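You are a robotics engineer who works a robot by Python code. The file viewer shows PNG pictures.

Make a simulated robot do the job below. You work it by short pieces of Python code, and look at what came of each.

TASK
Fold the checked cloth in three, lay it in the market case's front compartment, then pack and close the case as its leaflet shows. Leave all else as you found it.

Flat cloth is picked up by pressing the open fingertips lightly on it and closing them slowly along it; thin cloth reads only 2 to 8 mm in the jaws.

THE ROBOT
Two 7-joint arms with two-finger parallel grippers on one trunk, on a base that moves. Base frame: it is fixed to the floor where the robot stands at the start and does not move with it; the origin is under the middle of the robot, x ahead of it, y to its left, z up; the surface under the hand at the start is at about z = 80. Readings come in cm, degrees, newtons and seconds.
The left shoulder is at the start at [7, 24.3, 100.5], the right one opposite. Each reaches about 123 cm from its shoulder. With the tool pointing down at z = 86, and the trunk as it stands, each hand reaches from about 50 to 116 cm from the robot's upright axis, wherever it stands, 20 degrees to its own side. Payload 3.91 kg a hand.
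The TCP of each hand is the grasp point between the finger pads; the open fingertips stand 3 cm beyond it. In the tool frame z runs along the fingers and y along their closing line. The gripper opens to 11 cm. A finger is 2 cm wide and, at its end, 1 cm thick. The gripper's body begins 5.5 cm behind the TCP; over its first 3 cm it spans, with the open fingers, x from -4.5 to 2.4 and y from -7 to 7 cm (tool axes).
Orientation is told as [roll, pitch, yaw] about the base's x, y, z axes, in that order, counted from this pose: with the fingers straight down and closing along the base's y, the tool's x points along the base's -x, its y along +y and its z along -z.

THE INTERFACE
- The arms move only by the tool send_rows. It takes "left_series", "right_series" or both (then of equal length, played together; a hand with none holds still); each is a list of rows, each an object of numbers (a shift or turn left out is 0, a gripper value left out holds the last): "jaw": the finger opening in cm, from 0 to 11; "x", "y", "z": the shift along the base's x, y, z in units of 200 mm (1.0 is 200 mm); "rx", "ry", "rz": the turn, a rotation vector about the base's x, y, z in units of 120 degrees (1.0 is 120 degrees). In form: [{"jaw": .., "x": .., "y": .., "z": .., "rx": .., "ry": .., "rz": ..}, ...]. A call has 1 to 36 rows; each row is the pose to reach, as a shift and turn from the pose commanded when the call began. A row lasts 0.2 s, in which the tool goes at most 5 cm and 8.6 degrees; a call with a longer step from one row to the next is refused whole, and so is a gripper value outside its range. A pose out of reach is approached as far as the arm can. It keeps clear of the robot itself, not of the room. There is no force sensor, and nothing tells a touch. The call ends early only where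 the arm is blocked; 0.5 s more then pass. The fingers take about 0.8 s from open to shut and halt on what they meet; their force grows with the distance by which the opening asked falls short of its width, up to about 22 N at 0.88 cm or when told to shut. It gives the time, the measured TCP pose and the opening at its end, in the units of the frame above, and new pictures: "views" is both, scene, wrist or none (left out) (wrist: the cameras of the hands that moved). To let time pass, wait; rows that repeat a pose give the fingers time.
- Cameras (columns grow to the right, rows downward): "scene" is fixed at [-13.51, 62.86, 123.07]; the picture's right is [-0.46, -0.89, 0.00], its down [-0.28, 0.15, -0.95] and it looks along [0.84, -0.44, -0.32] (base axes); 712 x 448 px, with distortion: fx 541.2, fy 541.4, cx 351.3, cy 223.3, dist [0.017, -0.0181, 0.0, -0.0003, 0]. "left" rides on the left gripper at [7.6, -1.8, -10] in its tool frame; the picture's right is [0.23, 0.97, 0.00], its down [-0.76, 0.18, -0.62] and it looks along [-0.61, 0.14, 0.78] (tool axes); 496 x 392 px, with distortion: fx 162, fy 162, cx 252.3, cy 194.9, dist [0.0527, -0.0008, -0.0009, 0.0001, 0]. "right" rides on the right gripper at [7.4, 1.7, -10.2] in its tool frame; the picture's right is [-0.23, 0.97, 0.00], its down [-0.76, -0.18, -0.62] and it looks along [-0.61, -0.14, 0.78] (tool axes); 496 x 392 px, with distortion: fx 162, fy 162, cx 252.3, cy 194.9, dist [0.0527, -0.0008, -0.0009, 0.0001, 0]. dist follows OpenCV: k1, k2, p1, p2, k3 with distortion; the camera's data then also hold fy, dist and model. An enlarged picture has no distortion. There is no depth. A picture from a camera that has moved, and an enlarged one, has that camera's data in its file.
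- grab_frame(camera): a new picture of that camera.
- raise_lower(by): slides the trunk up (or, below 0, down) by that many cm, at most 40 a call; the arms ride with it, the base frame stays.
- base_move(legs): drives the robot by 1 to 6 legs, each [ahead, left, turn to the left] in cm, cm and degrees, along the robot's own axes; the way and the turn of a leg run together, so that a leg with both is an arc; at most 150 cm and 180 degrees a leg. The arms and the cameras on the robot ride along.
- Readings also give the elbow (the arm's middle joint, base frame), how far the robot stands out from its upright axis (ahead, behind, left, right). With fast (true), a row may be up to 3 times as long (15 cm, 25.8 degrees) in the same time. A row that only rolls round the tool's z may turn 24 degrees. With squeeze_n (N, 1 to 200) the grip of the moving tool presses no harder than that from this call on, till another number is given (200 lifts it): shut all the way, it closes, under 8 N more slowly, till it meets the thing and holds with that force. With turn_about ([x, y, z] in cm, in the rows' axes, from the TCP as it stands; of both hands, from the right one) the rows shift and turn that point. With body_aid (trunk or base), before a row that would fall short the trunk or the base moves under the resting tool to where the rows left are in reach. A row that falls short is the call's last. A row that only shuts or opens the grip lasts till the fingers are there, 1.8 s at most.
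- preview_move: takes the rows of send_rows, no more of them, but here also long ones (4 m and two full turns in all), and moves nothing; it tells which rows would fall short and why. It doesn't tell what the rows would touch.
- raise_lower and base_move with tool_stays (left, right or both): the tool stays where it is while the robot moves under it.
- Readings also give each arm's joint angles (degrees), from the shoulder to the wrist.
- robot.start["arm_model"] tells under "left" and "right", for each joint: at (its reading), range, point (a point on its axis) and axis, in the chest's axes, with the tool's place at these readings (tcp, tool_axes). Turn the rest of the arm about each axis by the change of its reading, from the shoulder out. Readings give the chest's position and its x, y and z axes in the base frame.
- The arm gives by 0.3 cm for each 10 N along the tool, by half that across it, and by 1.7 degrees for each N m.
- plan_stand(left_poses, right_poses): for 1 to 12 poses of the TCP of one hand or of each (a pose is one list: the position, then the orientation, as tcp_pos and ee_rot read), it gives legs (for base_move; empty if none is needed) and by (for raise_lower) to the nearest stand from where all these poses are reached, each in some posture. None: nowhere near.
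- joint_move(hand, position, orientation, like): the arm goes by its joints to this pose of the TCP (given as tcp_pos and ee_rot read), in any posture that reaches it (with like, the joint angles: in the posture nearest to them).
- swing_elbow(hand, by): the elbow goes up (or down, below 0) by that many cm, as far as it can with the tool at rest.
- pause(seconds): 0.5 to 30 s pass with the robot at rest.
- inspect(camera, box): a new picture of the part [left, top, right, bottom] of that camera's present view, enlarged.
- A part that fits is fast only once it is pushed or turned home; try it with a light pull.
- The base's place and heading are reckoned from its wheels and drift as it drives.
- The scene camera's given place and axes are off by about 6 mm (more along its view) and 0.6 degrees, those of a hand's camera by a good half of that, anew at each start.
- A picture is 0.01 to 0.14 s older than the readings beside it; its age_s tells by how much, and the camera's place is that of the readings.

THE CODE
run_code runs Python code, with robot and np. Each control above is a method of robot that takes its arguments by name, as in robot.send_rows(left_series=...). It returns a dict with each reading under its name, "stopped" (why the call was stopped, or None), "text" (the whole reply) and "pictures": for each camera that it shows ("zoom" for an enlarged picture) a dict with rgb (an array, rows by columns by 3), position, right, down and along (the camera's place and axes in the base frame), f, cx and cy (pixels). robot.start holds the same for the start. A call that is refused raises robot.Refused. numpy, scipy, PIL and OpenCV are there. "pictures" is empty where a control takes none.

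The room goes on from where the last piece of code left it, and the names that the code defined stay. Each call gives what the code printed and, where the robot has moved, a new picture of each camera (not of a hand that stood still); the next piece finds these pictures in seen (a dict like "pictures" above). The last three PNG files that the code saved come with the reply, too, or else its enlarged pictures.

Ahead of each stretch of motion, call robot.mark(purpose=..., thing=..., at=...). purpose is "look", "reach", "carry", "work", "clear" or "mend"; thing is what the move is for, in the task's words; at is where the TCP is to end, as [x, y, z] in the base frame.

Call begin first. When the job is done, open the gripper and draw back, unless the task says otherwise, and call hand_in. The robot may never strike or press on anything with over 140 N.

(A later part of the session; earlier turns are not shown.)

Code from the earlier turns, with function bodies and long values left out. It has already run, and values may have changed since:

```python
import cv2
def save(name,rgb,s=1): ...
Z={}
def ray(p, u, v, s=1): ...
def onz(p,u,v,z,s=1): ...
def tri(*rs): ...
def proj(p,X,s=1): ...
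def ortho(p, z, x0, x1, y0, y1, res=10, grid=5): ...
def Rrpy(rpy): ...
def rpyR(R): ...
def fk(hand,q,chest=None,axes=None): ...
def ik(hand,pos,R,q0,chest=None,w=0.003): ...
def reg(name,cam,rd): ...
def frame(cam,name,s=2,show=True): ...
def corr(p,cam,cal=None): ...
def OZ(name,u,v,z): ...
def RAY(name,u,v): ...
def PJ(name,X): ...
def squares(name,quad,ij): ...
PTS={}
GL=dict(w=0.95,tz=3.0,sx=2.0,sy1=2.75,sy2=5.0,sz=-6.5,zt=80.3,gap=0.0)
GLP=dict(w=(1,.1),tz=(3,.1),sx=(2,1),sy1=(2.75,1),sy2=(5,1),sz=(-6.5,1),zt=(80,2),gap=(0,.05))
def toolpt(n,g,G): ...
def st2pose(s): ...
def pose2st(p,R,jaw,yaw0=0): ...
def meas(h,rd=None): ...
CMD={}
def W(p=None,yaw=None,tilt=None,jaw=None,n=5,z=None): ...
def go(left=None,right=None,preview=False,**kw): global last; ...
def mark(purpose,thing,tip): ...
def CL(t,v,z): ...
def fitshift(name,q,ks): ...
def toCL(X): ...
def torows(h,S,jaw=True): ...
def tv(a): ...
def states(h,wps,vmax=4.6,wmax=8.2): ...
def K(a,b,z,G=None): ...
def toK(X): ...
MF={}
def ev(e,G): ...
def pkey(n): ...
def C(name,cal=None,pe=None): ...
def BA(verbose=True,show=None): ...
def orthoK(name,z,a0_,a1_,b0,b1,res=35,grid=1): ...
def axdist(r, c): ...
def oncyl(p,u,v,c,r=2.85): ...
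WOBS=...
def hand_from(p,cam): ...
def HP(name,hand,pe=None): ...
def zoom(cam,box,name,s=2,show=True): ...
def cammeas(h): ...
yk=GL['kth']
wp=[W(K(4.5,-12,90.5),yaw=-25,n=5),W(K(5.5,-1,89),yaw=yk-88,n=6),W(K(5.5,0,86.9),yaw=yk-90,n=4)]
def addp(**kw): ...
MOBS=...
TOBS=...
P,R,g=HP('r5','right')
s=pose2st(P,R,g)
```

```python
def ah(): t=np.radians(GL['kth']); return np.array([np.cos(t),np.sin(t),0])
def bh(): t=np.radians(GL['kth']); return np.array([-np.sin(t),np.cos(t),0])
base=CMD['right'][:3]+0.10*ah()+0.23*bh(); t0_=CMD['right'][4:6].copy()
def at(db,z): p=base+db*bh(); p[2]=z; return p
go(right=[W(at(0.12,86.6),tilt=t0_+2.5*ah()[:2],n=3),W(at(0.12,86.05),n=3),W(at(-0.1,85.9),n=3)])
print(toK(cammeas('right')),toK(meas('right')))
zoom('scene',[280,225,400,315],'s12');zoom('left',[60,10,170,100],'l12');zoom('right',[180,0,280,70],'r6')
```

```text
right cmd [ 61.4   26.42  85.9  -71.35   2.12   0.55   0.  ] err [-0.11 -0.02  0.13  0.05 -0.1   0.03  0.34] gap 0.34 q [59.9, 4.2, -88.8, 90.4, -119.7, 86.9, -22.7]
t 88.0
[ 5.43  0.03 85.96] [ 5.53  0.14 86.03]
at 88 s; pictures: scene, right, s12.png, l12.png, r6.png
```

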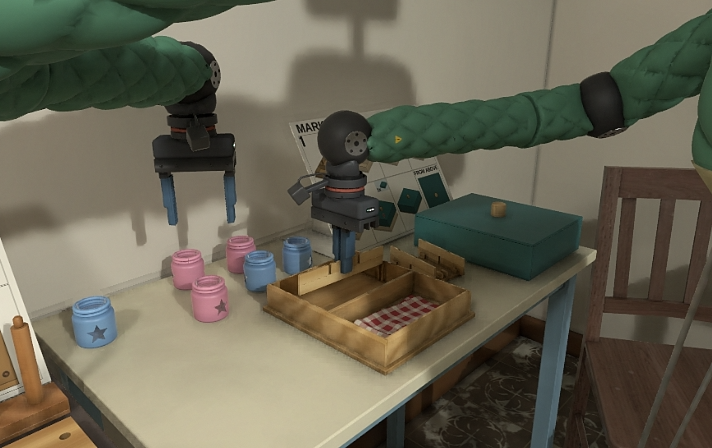

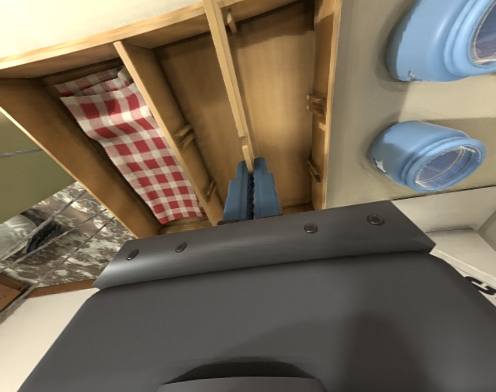

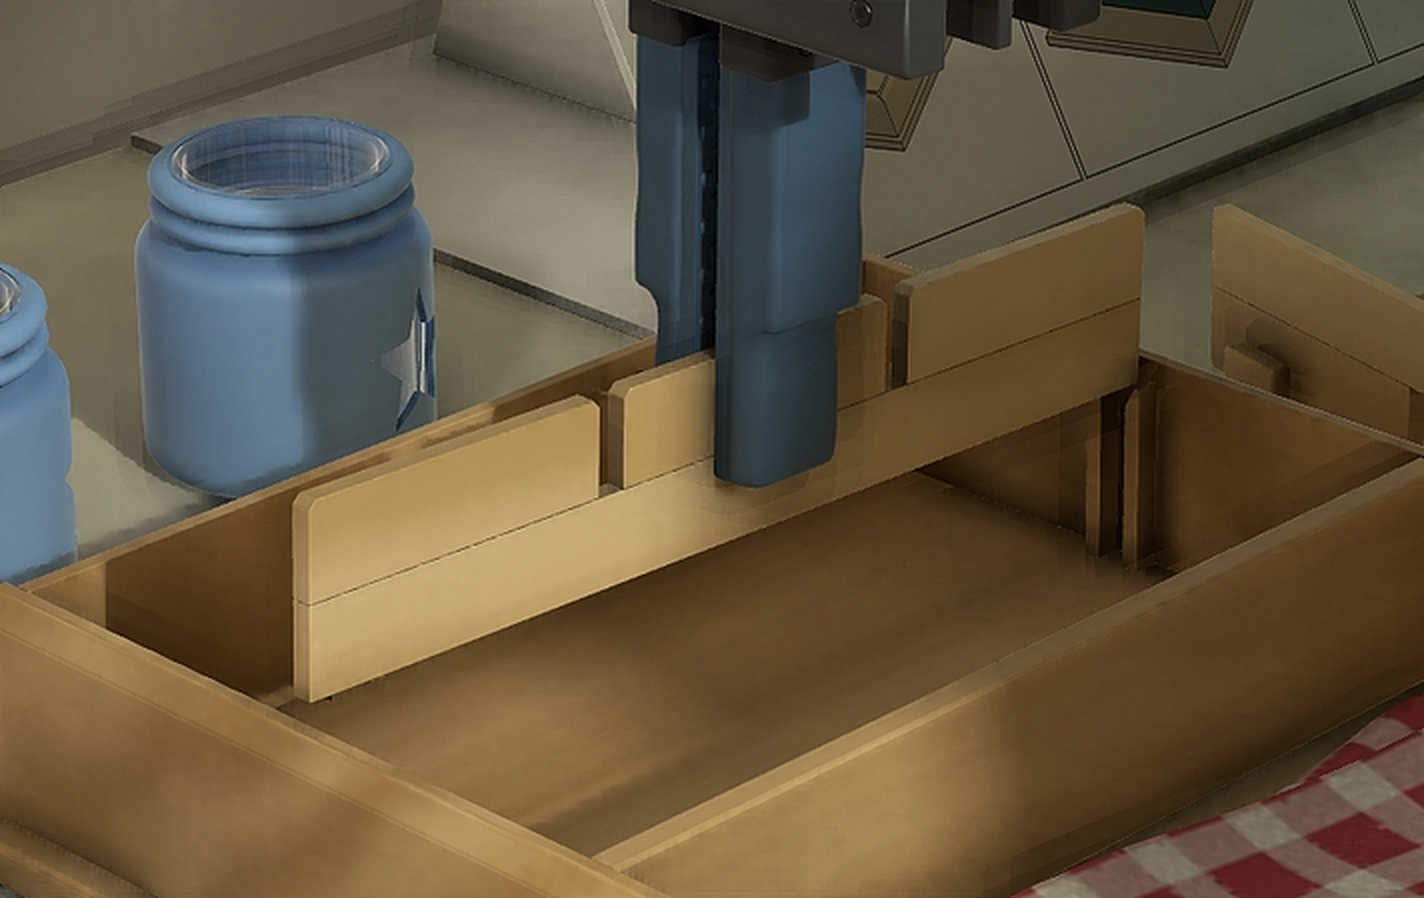

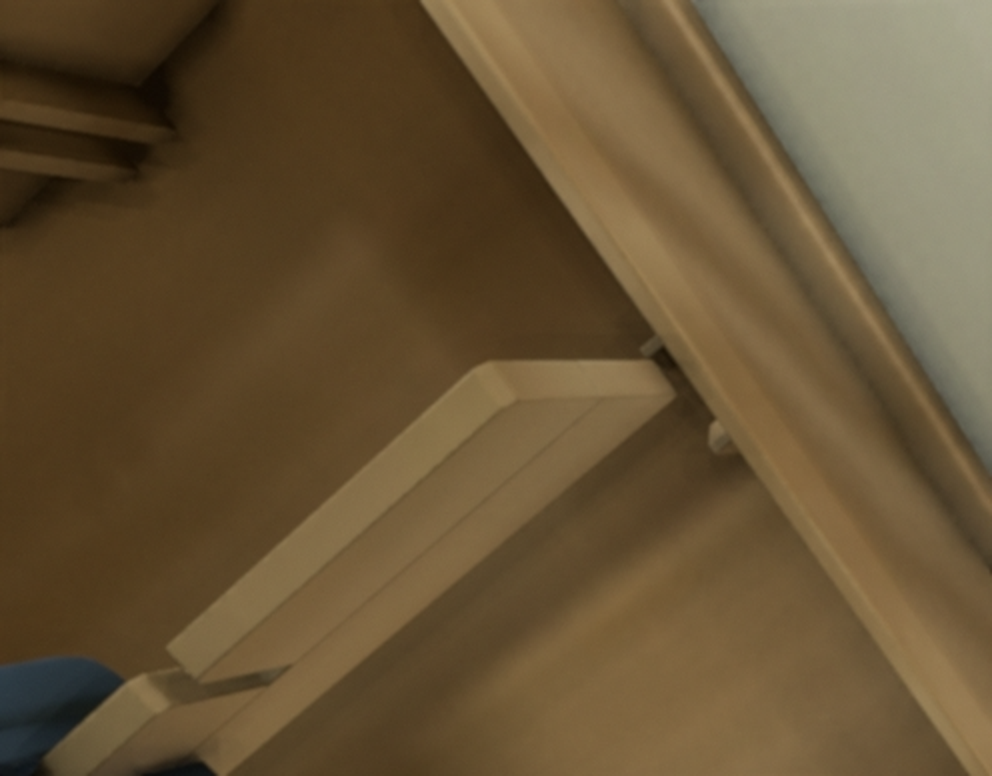

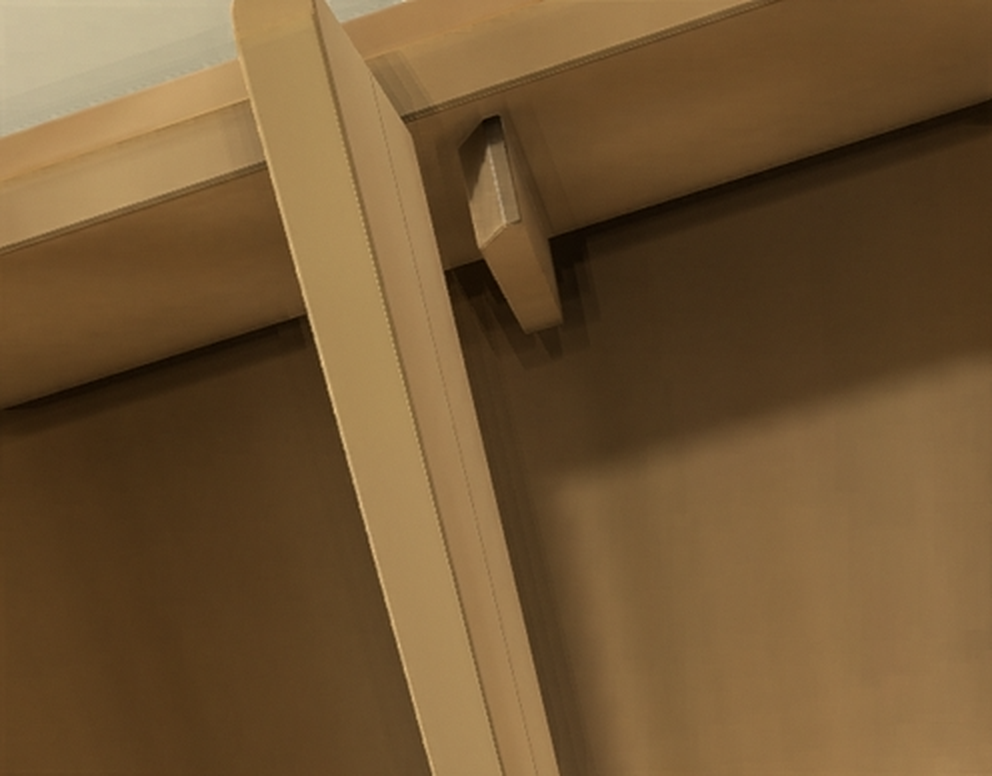

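```python
X,e=tri(RAY('r6',414,138),RAY('l12',677,395),RAY('s12',296,695));print('left back bottom',toK(X),e)
X,e=tri(RAY('l12',652,361),RAY('s12',309,702));print('left front bottom',toK(X),e)
print('wall edge in r6',toK(OZ('r6',420,118,GL['kt'])),'rib top',toK(OZ('r6',503,222,GL['gt'])),toK(OZ('r6',520,219,GL['gt'])))
print('l12 wall',toK(OZ('l12',690,380,GL['kt'])),'ribs',toK(OZ('l12',645,352,GL['gt'])),toK(OZ('l12',718,450,GL['gt'])))
print('right end',toK(OZ('s12',1138,385,84.15)))
```

```text
left back bottom [ 5.65  9.84 85.04] [0.04, 0.06, 0.03]
left front bottom [ 5.29  9.82 85.03] [0.06, 0.06]
wall edge in r6 [ 5.68 10.03 84.67] rib top [ 6.02  9.55 84.32] [ 6.13  9.54 84.32]
l12 wall [ 5.53  9.88 84.67] ribs [ 4.98  9.42 84.32] [ 6.15  9.45 84.32]
right end [ 5.36 -9.94 84.15]
at 88 s; pictures: none, as the robot has not moved
```

```python
base=base+0.05*ah()
go(right=[W(at(-0.08,85.3),tilt=t0_+0.6*ah()[:2],n=4),W(at(-0.05,84.5),tilt=t0_,n=3)])
e=(cammeas('right')+meas('right'))/2-CMD['right'];print(e)
if abs(e[2])<0.25:
    go(right=[W(at(-0.05,82.5),n=5),W(at(-0.05,81.9),n=3)])
    print((cammeas('right')+meas('right'))/2-CMD['right'])
zoom('scene',[280,225,400,315],'s12');zoom('right',[140,0,370,215],'r6')
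```

```text
right cmd [ 61.43  26.48  84.5  -71.35  -0.25  -0.25   0.  ] err [0.   0.08 0.14 0.05 0.22 0.03 0.34] gap 0.34 q [59.9, 3.3, -90.2, 88.8, -120.7, 87.3, -22.4]
t 89.7
[-0.08 -0.01  0.16 -0.04  0.23  0.04  0.34]
right cmd [ 61.43  26.48  81.9  -71.35  -0.25  -0.25   0.  ] err [-0.05 -0.11  0.2   0.05  0.19  0.12  0.34] gap 0.34 q [58.8, 3.0, -91.2, 87.0, -121.6, 85.5, -23.2]
t 91.5
[-0.11 -0.11  0.2  -0.01  0.18  0.1   0.34]
at 92 s; pictures: scene, right, s12.png, r6.png
```

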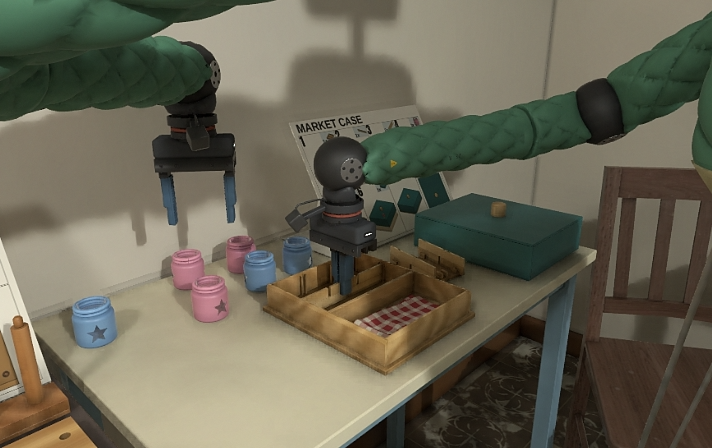

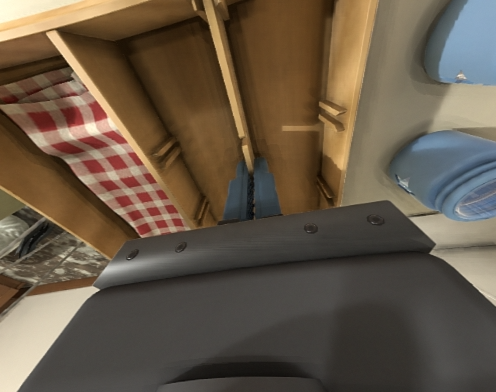

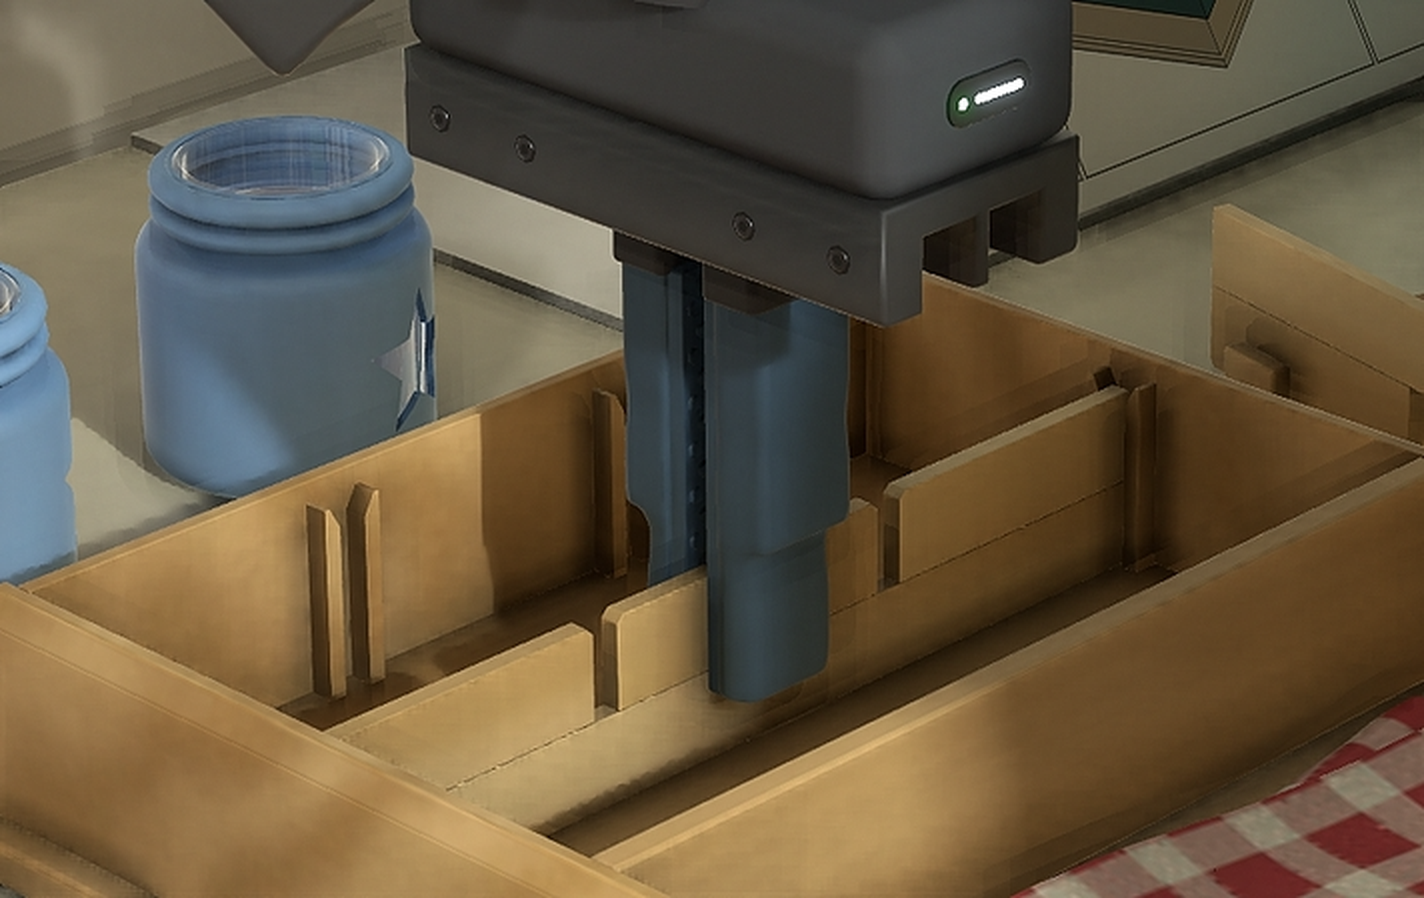

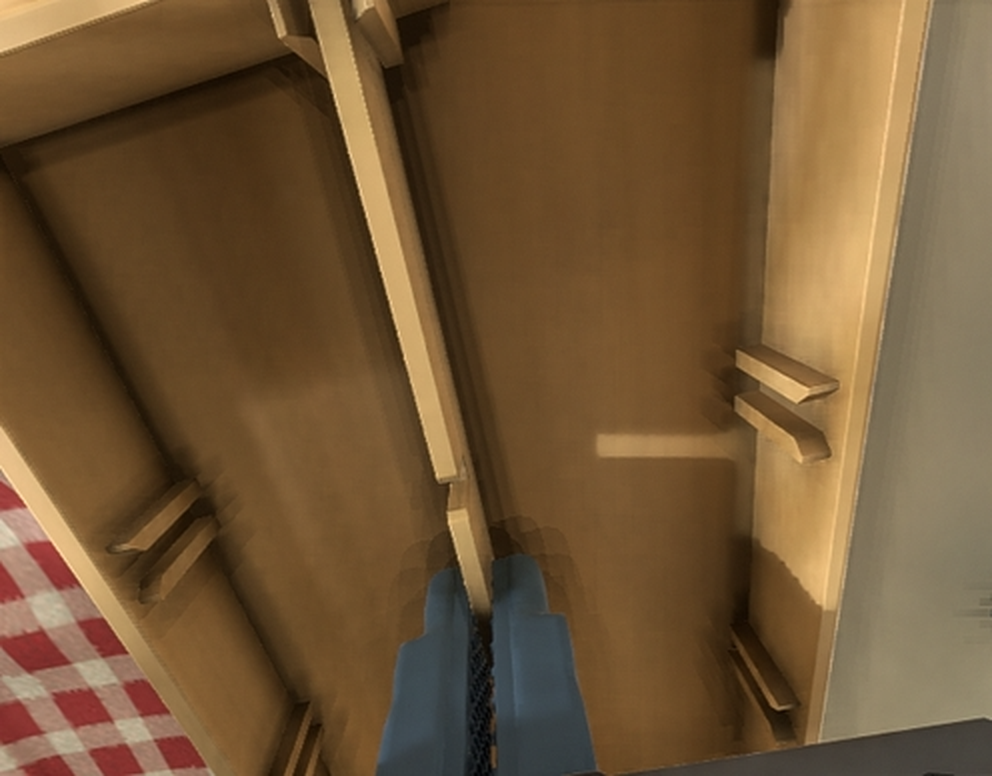

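```python
mark('work','long divider',at(-0.05,81.6))
go(right=[W(z=81.55,n=2)])
print((cammeas('right')+meas('right'))/2)
zoom('scene',[280,225,400,315],'s13',show=False);zoom('right',[140,0,370,215],'r7',show=False)
for a,b in(('s12','s13'),('r6','r7')):
    A_=cv2.cvtColor(Z[a]['rgb'],cv2.COLOR_RGB2GRAY).astype(np.float32);B_=cv2.cvtColor(Z[b]['rgb'],cv2.COLOR_RGB2GRAY).astype(np.float32)
    sl=(slice(190,300),slice(440,580)) if a[0]=='s' else (slice(150,250),slice(350,440))
    print(a,cv2.phaseCorrelate(A_[sl].copy(),B_[sl].copy()))
print('top',toK(tri(RAY('s12',583,624),RAY('r6',437,474))[0]))
```

```text
right cmd [ 61.43  26.48  81.55 -71.35  -0.25  -0.25   0.  ] err [-0.06 -0.1   0.54  0.05  0.25 -0.07  0.34] gap 0.34 q [58.8, 3.0, -91.3, 87.0, -121.8, 85.4, -23.1]
t 92.1
[ 61.31  26.37  82.11 -71.36  -0.    -0.39   0.34]
s12 ((0.07917709039715248, 0.13717577962096072), 0.9872556035165434)
r6 ((0.01442737080821388, -0.14423670197285077), 0.9995491203731961)
top [ 5.33  4.   84.27]
at 92 s; pictures: scene, 143_zoom.png, 144_zoom.png
```

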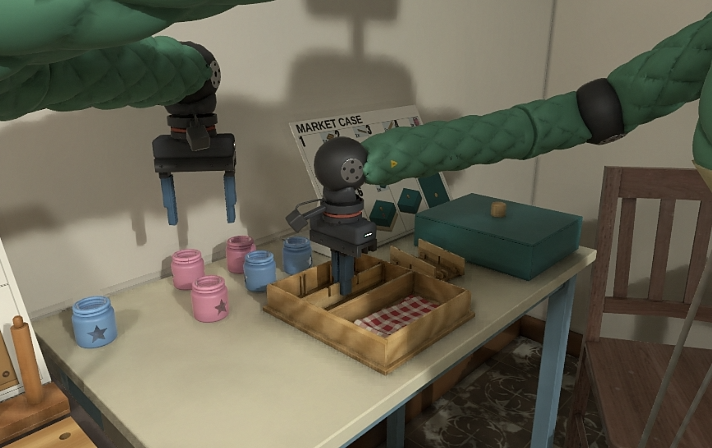

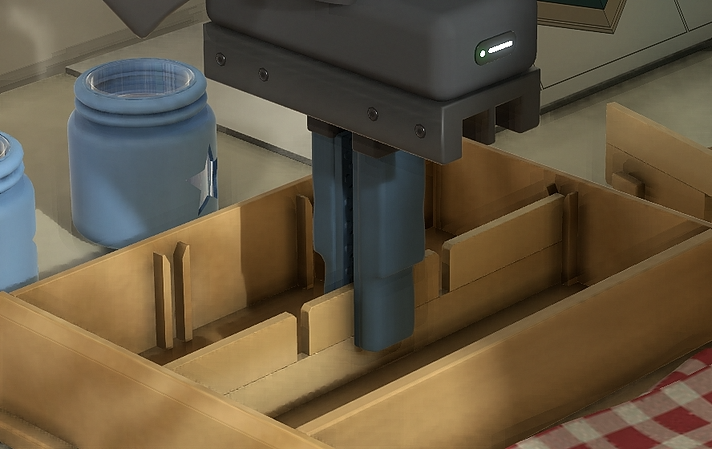

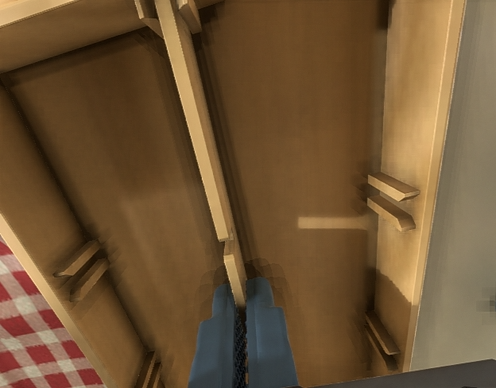

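```python
MOBS+=[('r6','K(A-gd,gb+gw,kf)',737,351,2.5),('r6','K(A-gd,gb-gw,kf)',735,412,2.5),('r6','K(A-gd,gb+gw,gt)',825,383,3),('r6','K(am1+gd,gb+gw,kf)',195,484,3),('r6','K(am1,B,kf)',3,150,3)]
TOBS+=[('s12','right','s2',439,118),('s12','right','s1',525,148),('s12','right','s-1',743,226),('s12','right','s-2',838,259)]
mark('clear','long divider',at(0,87))
def dirv(n): d=PTS[n+'_far']-PTS[n+'_near']; d[2]=0; return d/np.linalg.norm(d)
c1=(PTS['s1_far']+PTS['s1_near'])/2; g1=c1+2*dirv('s1')+[0.1,0.07,0]
go(right=[W(z=82.0,n=1),W(jaw=2.4,n=1)])
mark('reach','short divider',[g1[0],g1[1],81.9])
go(right=[W(z=86.5,n=3),W(K(4.5,-8,88.5),yaw=-35,n=5),W([g1[0],g1[1],86],yaw=6,tilt=[-.25,-.2],n=6)])
zoom('right',[130,0,380,215],'r8');zoom('scene',[280,215,480,330],'s14')
```

```text
right cmd [ 61.43  26.48  82.   -71.35  -0.25  -0.25   2.4 ] err [-0.11 -0.13  0.07 -0.05 -0.19  0.31  0.02] gap 2.42 q [58.9, 2.8, -91.4, 86.8, -121.4, 85.9, -23.1]
t 93.2
right cmd [67.43 10.09 86.    6.   -0.25 -0.2   2.4 ] err [-0.22 -0.3   0.2   0.2  -0.04  0.07  0.02] gap 2.42 q [70.1, 18.6, -98.3, 97.2, -111.6, 78.5, -104.1]
t 96.6
at 97 s; pictures: scene, right, r8.png, s14.png
```

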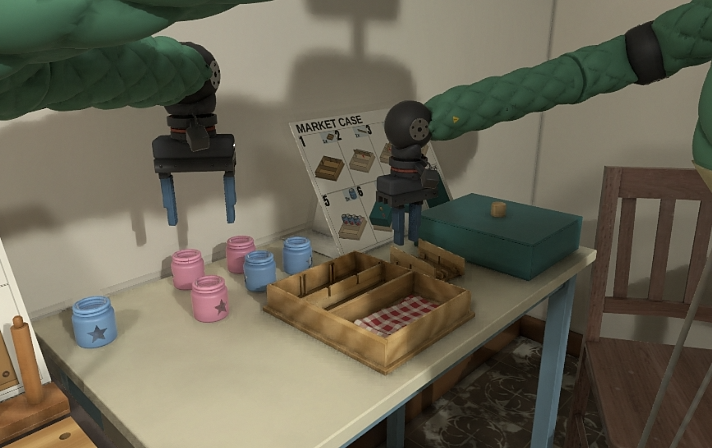

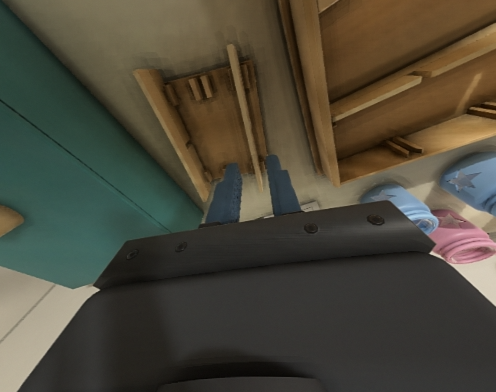

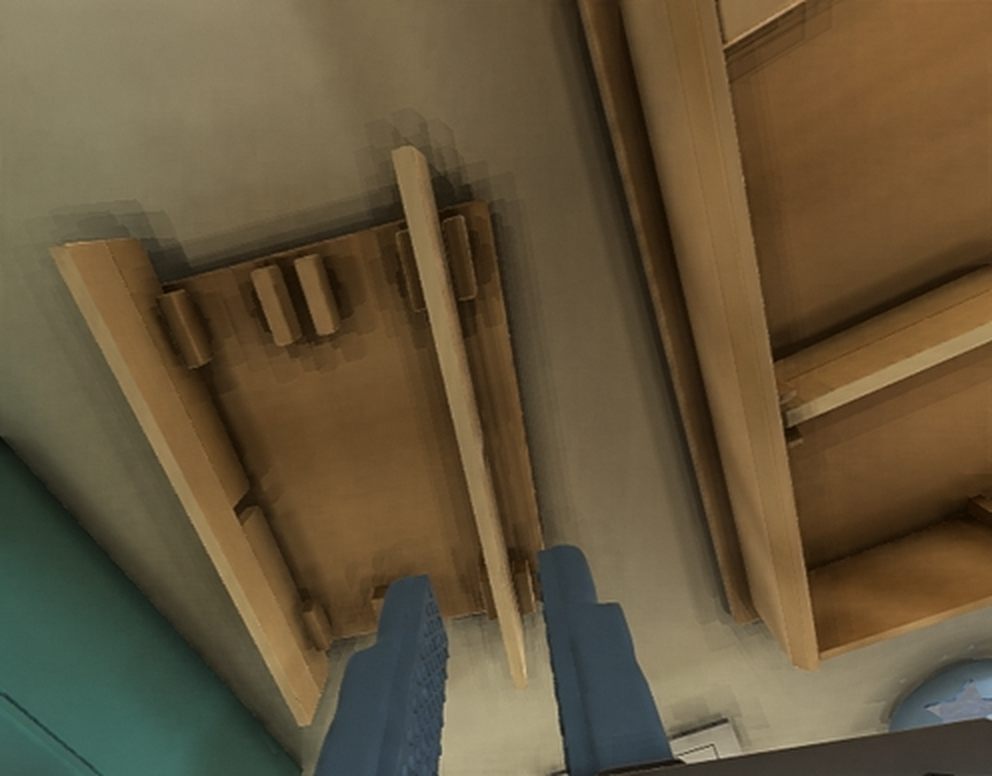

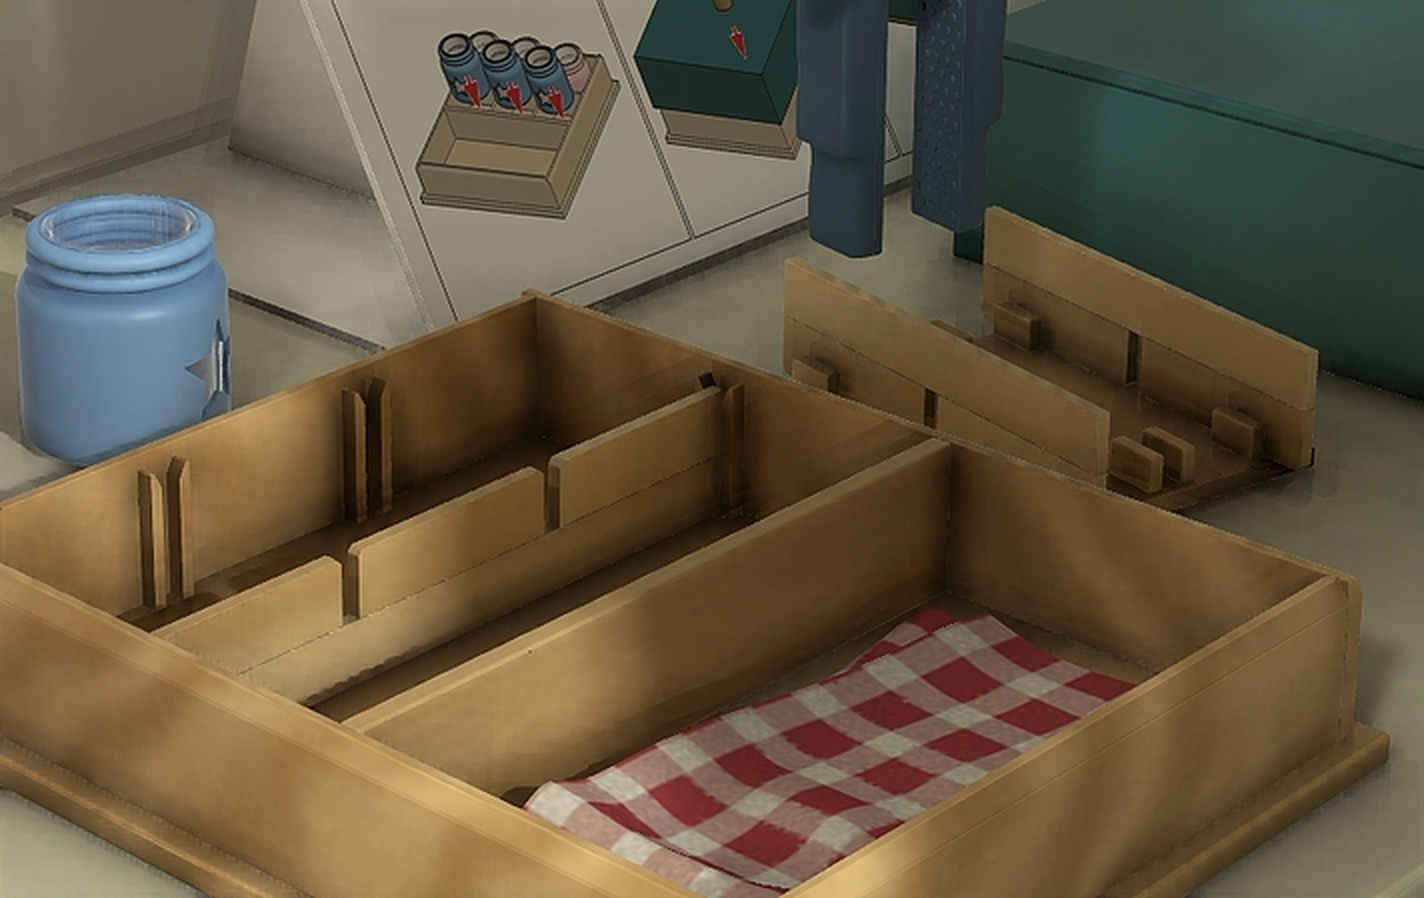

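```python
print(PJ('s14',[ev(e,GL) for e in['K(A,-B,kt)','K(am0,-B,kt)','K(-A,-B,kt)','K(-A-ww,-B-ww,kf)']]))
WOBS+=[('r8','s1_near',404,152,2.5),('r8','s1_far',520,687,2.5),('r8','s2_near',62,249,2.5),('r8','s2_far',305,725,2.5)]
MOBS+=[('r8','K(am1,-B,kt)',724,45,3),('r8','K(A,-B,kt)',819,653,3)]
TOBS+=[('s14','right','t+n',881,252),('s14','right','t-n',963,232),('s14','right','t-f',913,212)]
BA(show=['r8','s14','r6','s12'])
def est(pic,h='right'): P,R,g=HP(pic,h); return pose2st(P,R,g,CMD[h][3])
off=est('r8')-CMD['right'];print('offset',off)
c1=(PTS['s1_far']+PTS['s1_near'])/2; g1=c1+2*dirv('s1'); a1=np.degrees(np.arctan2(*dirv('s1')[1::-1]));print(g1,a1)
go(right=[W([g1[0]-off[0]*.8,g1[1]-off[1]*.8,83.5],yaw=a1-off[3]*.5,n=3),W(z=81.8,n=3),W(jaw=0,n=1),W(n=1)])
eg=(cammeas('right')+meas('right'))/2;print(eg)
mark('carry','short divider',K(7.52,3.4,82.2))
yk=GL['kth']
go(right=[W(z=84,n=3),W(z=88,n=3),W(K(7.3,-5,89),yaw=yk-3,n=5),W(K(7.52+.12,3.4+.1,86.8),yaw=yk,n=6)])
zoom('scene',[270,215,390,315],'s15');zoom('right',[150,0,380,215],'r9');zoom('left',[0,0,215,185],'l13')
```

```text
[[ 537.49  298.47]
 [ 951.06  443.66]
 [1326.07  575.33]
 [1353.38  732.14]]
r6 rms 5.1 [('K(A-gd,gb+gw,gt)', array([-13.,   6.])), ('K(am1+gd,gb+gw,kf)', array([ 0., -5.]))]
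r8 rms 1.1 []
s12 tool rms 0.7 1.6
s14 tool rms 1.9 3.7
{'scene': array([-0.57,  0.21,  0.24, -0.5 , -0.16,  0.28]), 'left': array([ 0.06,  0.6 , -0.32, -0.32, -0.06,  0.02]), 'right': array([-0.25,  0.29,  0.1 ,  0.33,  0.66, -0.26])}
w=0.99(0.01) tz=3.05(0.09) sx=2.38(0.02) sy1=2.52(0.01) sy2=4.58(0.01) sz=-6.36(0.10) zt=79.95(0.10) gap=0.10(0.01) kx=56.09(0.03) ky=24.51(0.03) kth=18.65(0.07) A=12.13(0.02) B=9.95(0.02) kf=80.73(0.10) kt=84.67(0.10) am0=-1.61(0.02) am1=-1.10(0.03) ww=0.62(0.02) mg=0.64(0.03) gb=3.40(0.02) ga=5.52(0.04) gw=0.60(0.01) gd=0.45(0.02) gt=84.32(0.10) da=5.42(0.05) db=-0.22(0.05) dz=85.50(0.10) dy=0.02(0.29) dr=-0.02(0.20) dl=9.87(0.06) dt=0.19(0.02) dh=3.41(0.06)
ld_far [75.41  7.2  83.88]; ld_near [55.97  5.3  83.9 ]; lid_fl [78.17  0.61 87.12]; lid_nr [ 60.21 -29.15  87.04]; s1_far [71.75 10.49 83.92]; s1_near [58.92  9.16 83.88]; s2_far [72.45  3.34 83.92]; s2_near [59.63  2.05 83.87]; sl_f [68.97  6.6  83.98]; sl_n [62.24  5.95 83.92]; 
offset [-0.12 -0.14  0.14  0.27 -0.07  0.07  0.02]
[67.33 10.03 83.9 ] 5.949067130774343
right cmd [67.42 10.15 81.8   5.81 -0.25 -0.2   0.  ] err [-0.02 -0.18 -0.06 -0.11 -0.14  0.06  0.32] gap 0.32 q [67.8, 17.6, -99.6, 94.0, -113.5, 76.1, -104.5]
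t 98.9
[67.41 10.04 81.8   5.67 -0.36 -0.05  0.32]
right cmd [62.21 30.27 86.8  18.65 -0.25 -0.2   0.  ] err [-0.08 -0.15  0.22 -0.15  0.03 -0.08  0.32] gap 0.32 q [69.7, -1.3, -99.0, 85.2, -110.4, 80.3, -108.6]
t 102.8
at 103 s; pictures: scene, right, s15.png, r9.png, l13.png
```

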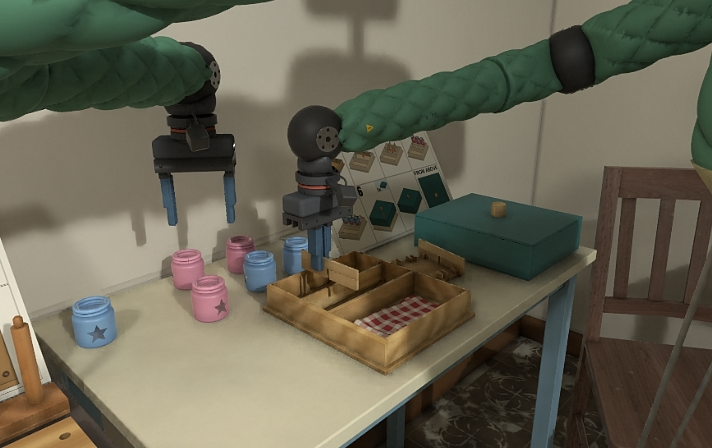

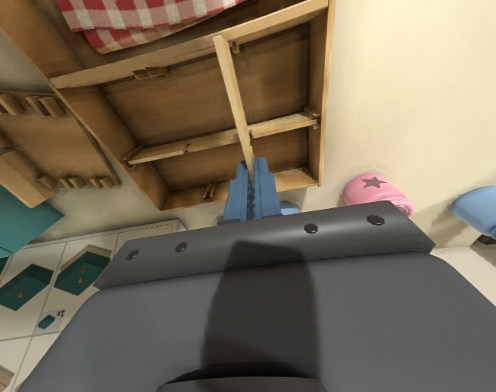

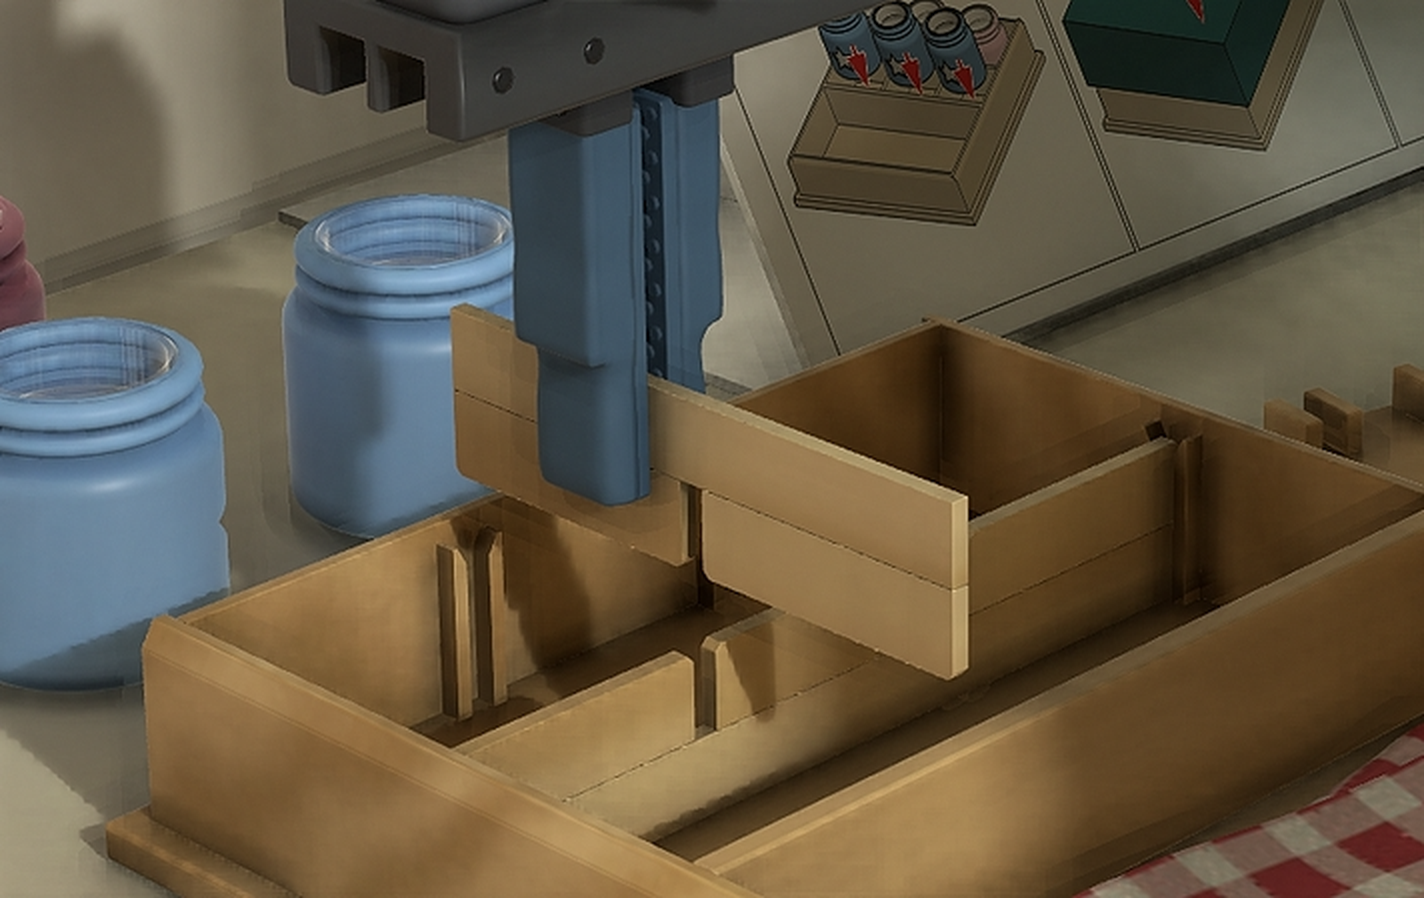

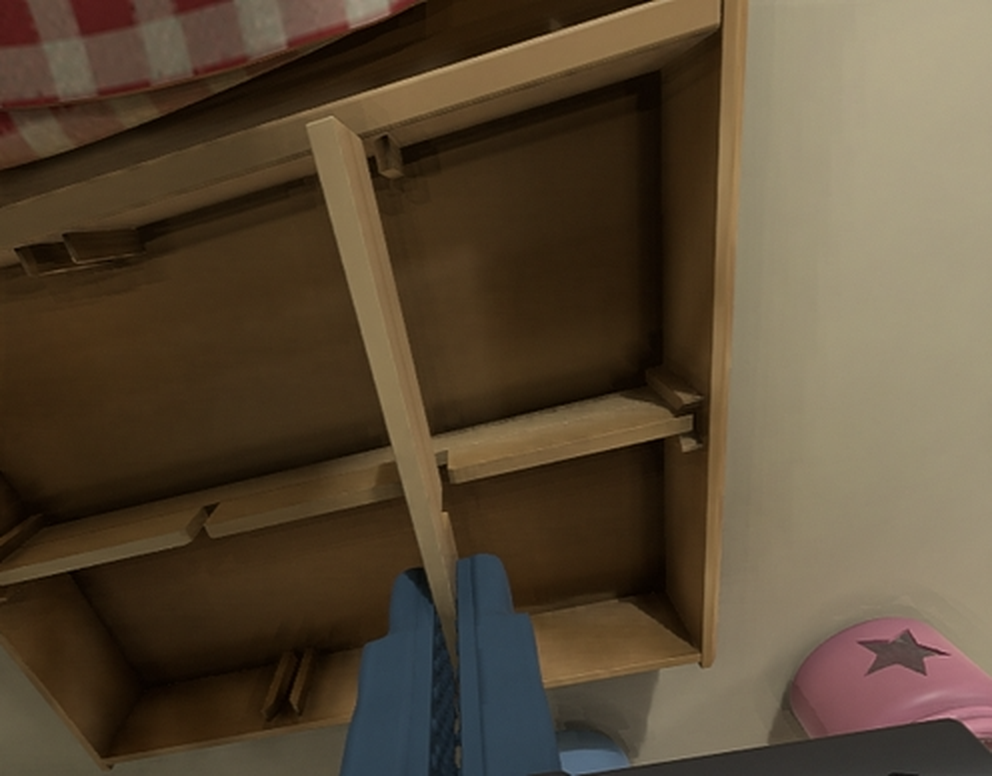

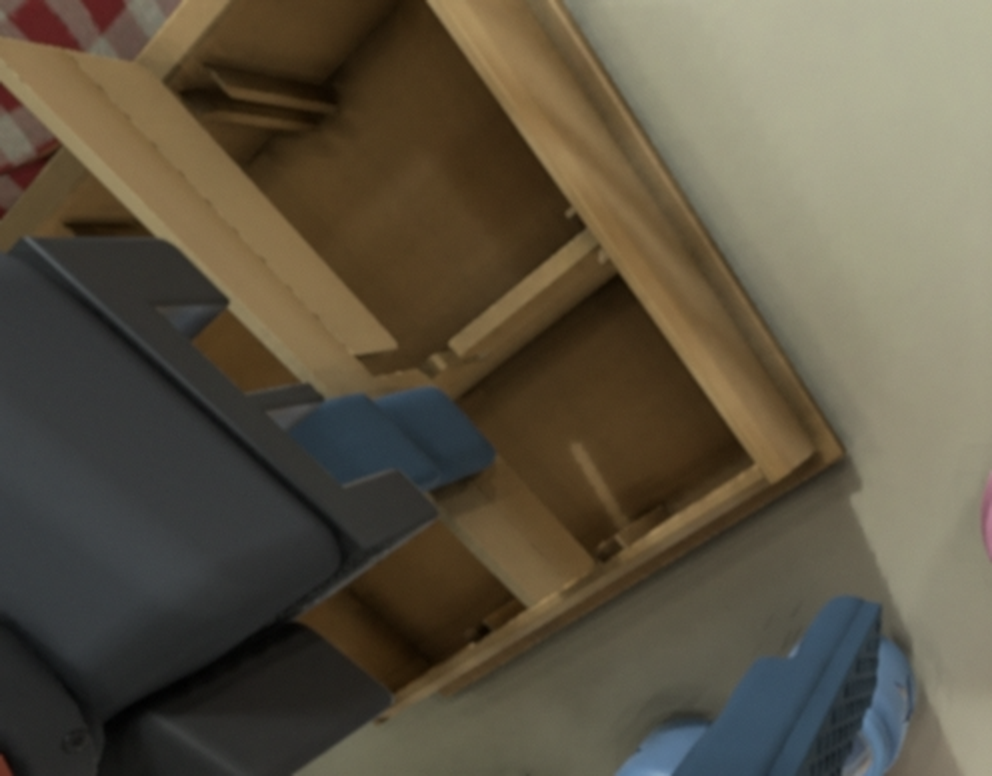

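```python
MOBS=[o for o in MOBS if not(o[0]=='r6' and 'gt' in o[1])]
addp(ea=(5.5,1),eb=(3.4,1),ez=(85.4,1),ey=(0,2),er=(0,2),el=(6.5,.3),sw=(.3,.1))
MF['E']=lambda s,t,h,G:K(G['ea']+s-h*np.radians(G['er']),G['eb']+t+s*np.radians(G['ey']),G['ez']+h+s*np.radians(G['er']),G)
MOBS+=[('s15','E(-el,dt,dh)',951,501,2),('s15','E(-el,-dt,dh)',967,495,2),('s15','E(-el,dt,dh/2)',951,590,2),('s15','E(-el,-dt,dh/2)',967,584,2),('s15','E(el,dt,dh/2)',455,390,2),('s15','E(el,dt,dh)',452,311,2),('s15','E(sw,dt,dh/2)',681,481,2),('s15','E(-sw,dt,dh/2)',702,490,2),
('r9','E(-el,dt,dh)',331,116,2),('r9','E(-el,-dt,dh)',306,124,2),('l13','E(-sw,dt,dh/2)',355,356,3),('l13','E(-el,dt,dh/2)',77,55,3),('r9','E(sw,dt,dh/2)',441,512,3),
('r9','K(am1,B,kt)',720,23,2.5),('r9','K(am1,B,kf)',661,68,2.5),('r9','K(A,B,kf)',665,592,2.5),('r9','K(A,B,kt)',701,652,2.5),('r9','K(A,-B,kt)',108,755,2.5),('r9','K(am1+gd,gb+gw,gt)',404,173,4)]
TOBS+=[('s15','right','s2',503,80),('s15','right','s1',594,50),('s15','right','t+n',650,498)]
BA(show=['s15','r9','l13'])
s=est('r9');print(toK(s),s[3:],toK(CMD['right']))
print('long slot',toK(OZ('s15',696,740,GL['kf']+GL['dh']/2)),toK(OZ('s15',717,730,GL['kf']+GL['dh']/2)))
```

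```text
l13 rms 2.4 []
r9 rms 6.4 [('E(sw,dt,dh/2)', array([ 8., 21.])), ('K(A,-B,kt)', array([-4.,  3.])), ('K(am1+gd,gb+gw,gt)', array([ -9., -10.]))]
s15 rms 1.0 []
s15 tool rms 1.6 3.0
{'scene': array([-0.59,  0.21,  0.21, -0.51, -0.15,  0.28]), 'left': array([ 0.06,  0.6 , -0.33, -0.29, -0.05,  0.04]), 'right': array([-0.24,  0.29,  0.09,  0.34,  0.63, -0.28])}
w=0.99(0.01) tz=3.06(0.09) sx=2.38(0.02) sy1=2.52(0.01) sy2=4.59(0.01) sz=-6.36(0.10) zt=79.95(0.10) gap=0.10(0.01) kx=56.09(0.03) ky=24.52(0.03) kth=18.65(0.07) A=12.14(0.02) B=9.95(0.02) kf=80.73(0.10) kt=84.67(0.10) am0=-1.62(0.02) am1=-1.10(0.02) ww=0.61(0.02) mg=0.64(0.03) gb=3.40(0.02) ga=5.50(0.04) gw=0.60(0.01) gd=0.48(0.02) gt=84.32(0.10) da=5.42(0.05) db=-0.23(0.05) dz=85.51(0.10) dy=0.04(0.29) dr=-0.01(0.20) dl=9.88(0.06) dt=0.19(0.01) dh=3.35(0.04) ea=5.42(0.05) eb=3.47(0.06) ez=85.74(0.11) ey=0.57(0.50) er=0.47(0.34) el=6.36(0.06) sw=0.24(0.03)
ld_far [75.4   7.2  83.88]; ld_near [55.96  5.31 83.89]; lid_fl [78.17  0.61 87.11]; lid_nr [ 60.19 -29.16  87.04]; s1_far [71.75 10.5  83.92]; s1_near [58.91  9.16 83.87]; s2_far [72.44  3.34 83.91]; s2_near [59.62  2.05 83.87]; sl_f [68.96  6.61 83.97]; sl_n [62.23  5.96 83.92]; 
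[ 7.57  3.39 86.95] [18.42 -0.14 -0.06  0.32] [ 7.64  3.48 86.8 ]
long slot [ 5.34  3.75 82.41] [ 5.35  3.2  82.41]
at 103 s; pictures: none, as the robot has not moved
```

```python
MOBS=[o for o in MOBS if not(o[0]=='r9' and o[1] in('E(sw,dt,dh/2)','K(am1+gd,gb+gw,gt)'))]
GLP['ey']=(-0.2,.25);GLP['el']=(6.46,.06)
BA(verbose=False)
print({k:round(GL[k],2) for k in['ea','eb','ez','ey','er','el','dh','am1','A','gb','ga']})
zoom('right',[195,15,265,70],'r10')
```

```text
{'ea': 5.49, 'eb': 3.4, 'ez': 85.7, 'ey': -0.14, 'er': 0.05, 'el': 6.45, 'dh': 3.35, 'am1': -1.1, 'A': 12.13, 'gb': 3.4, 'ga': 5.51}
at 103 s; pictures: r10.png
```

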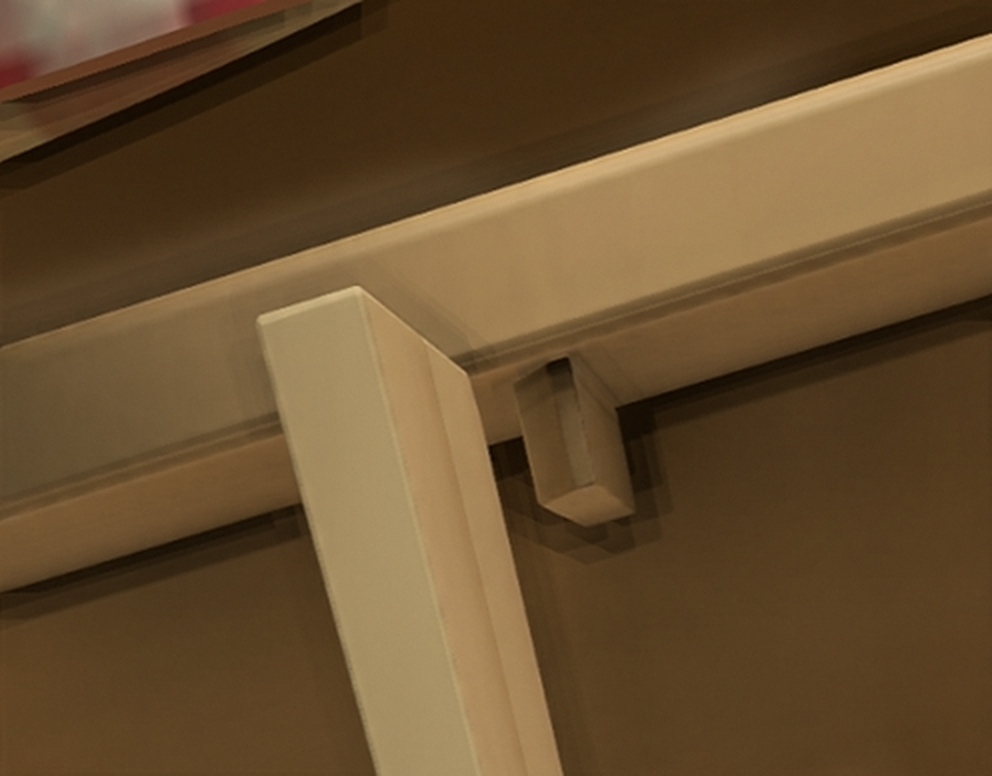

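```python
def avg(h): return (cammeas(h)+meas(h))/2
def seat_short(zs=(85.0,83.1,81.6),lim=0.38):
    go(right=[W(z=zs[0],n=5)]); e=avg('right')-CMD['right'];print(e)
    if e[2]>lim: return False
    go(right=[W(z=zs[1],n=4)]); e=avg('right')-CMD['right'];print(e)
    if e[2]>lim: return False
    go(right=[W(z=zs[2]+.5,n=3),W(z=zs[2],n=2)]); print(avg('right')); return True
print(seat_short())
zoom('scene',[270,225,390,315],'s16');zoom('right',[150,0,380,215],'r11')
```

```text
right cmd [62.21 30.27 85.   18.65 -0.25 -0.2   0.  ] err [-0.25 -0.07  0.14 -0.05  0.09  0.04  0.32] gap 0.32 q [68.8, -1.6, -99.8, 84.0, -111.1, 79.2, -109.0]
t 103.9
[-0.19  0.02  0.2  -0.16  0.14  0.04  0.32]
right cmd [62.21 30.27 83.1  18.65 -0.25 -0.2   0.  ] err [-0.08 -0.1   0.05 -0.05 -0.    0.01  0.32] gap 0.32 q [67.8, -1.9, -100.7, 82.6, -111.9, 78.0, -109.5]
t 105.0
[-0.09 -0.09  0.03 -0.15  0.03  0.06  0.32]
right cmd [62.21 30.27 81.6  18.65 -0.25 -0.2   0.  ] err [-0.21 -0.08  0.49 -0.05 -0.03  0.1   0.32] gap 0.32 q [67.2, -2.1, -101.2, 81.7, -112.2, 77.3, -109.9]
t 106.2
[62.04 30.16 82.05 18.51 -0.22 -0.1   0.32]
True
at 106 s; pictures: scene, right, s16.png, r11.png
```

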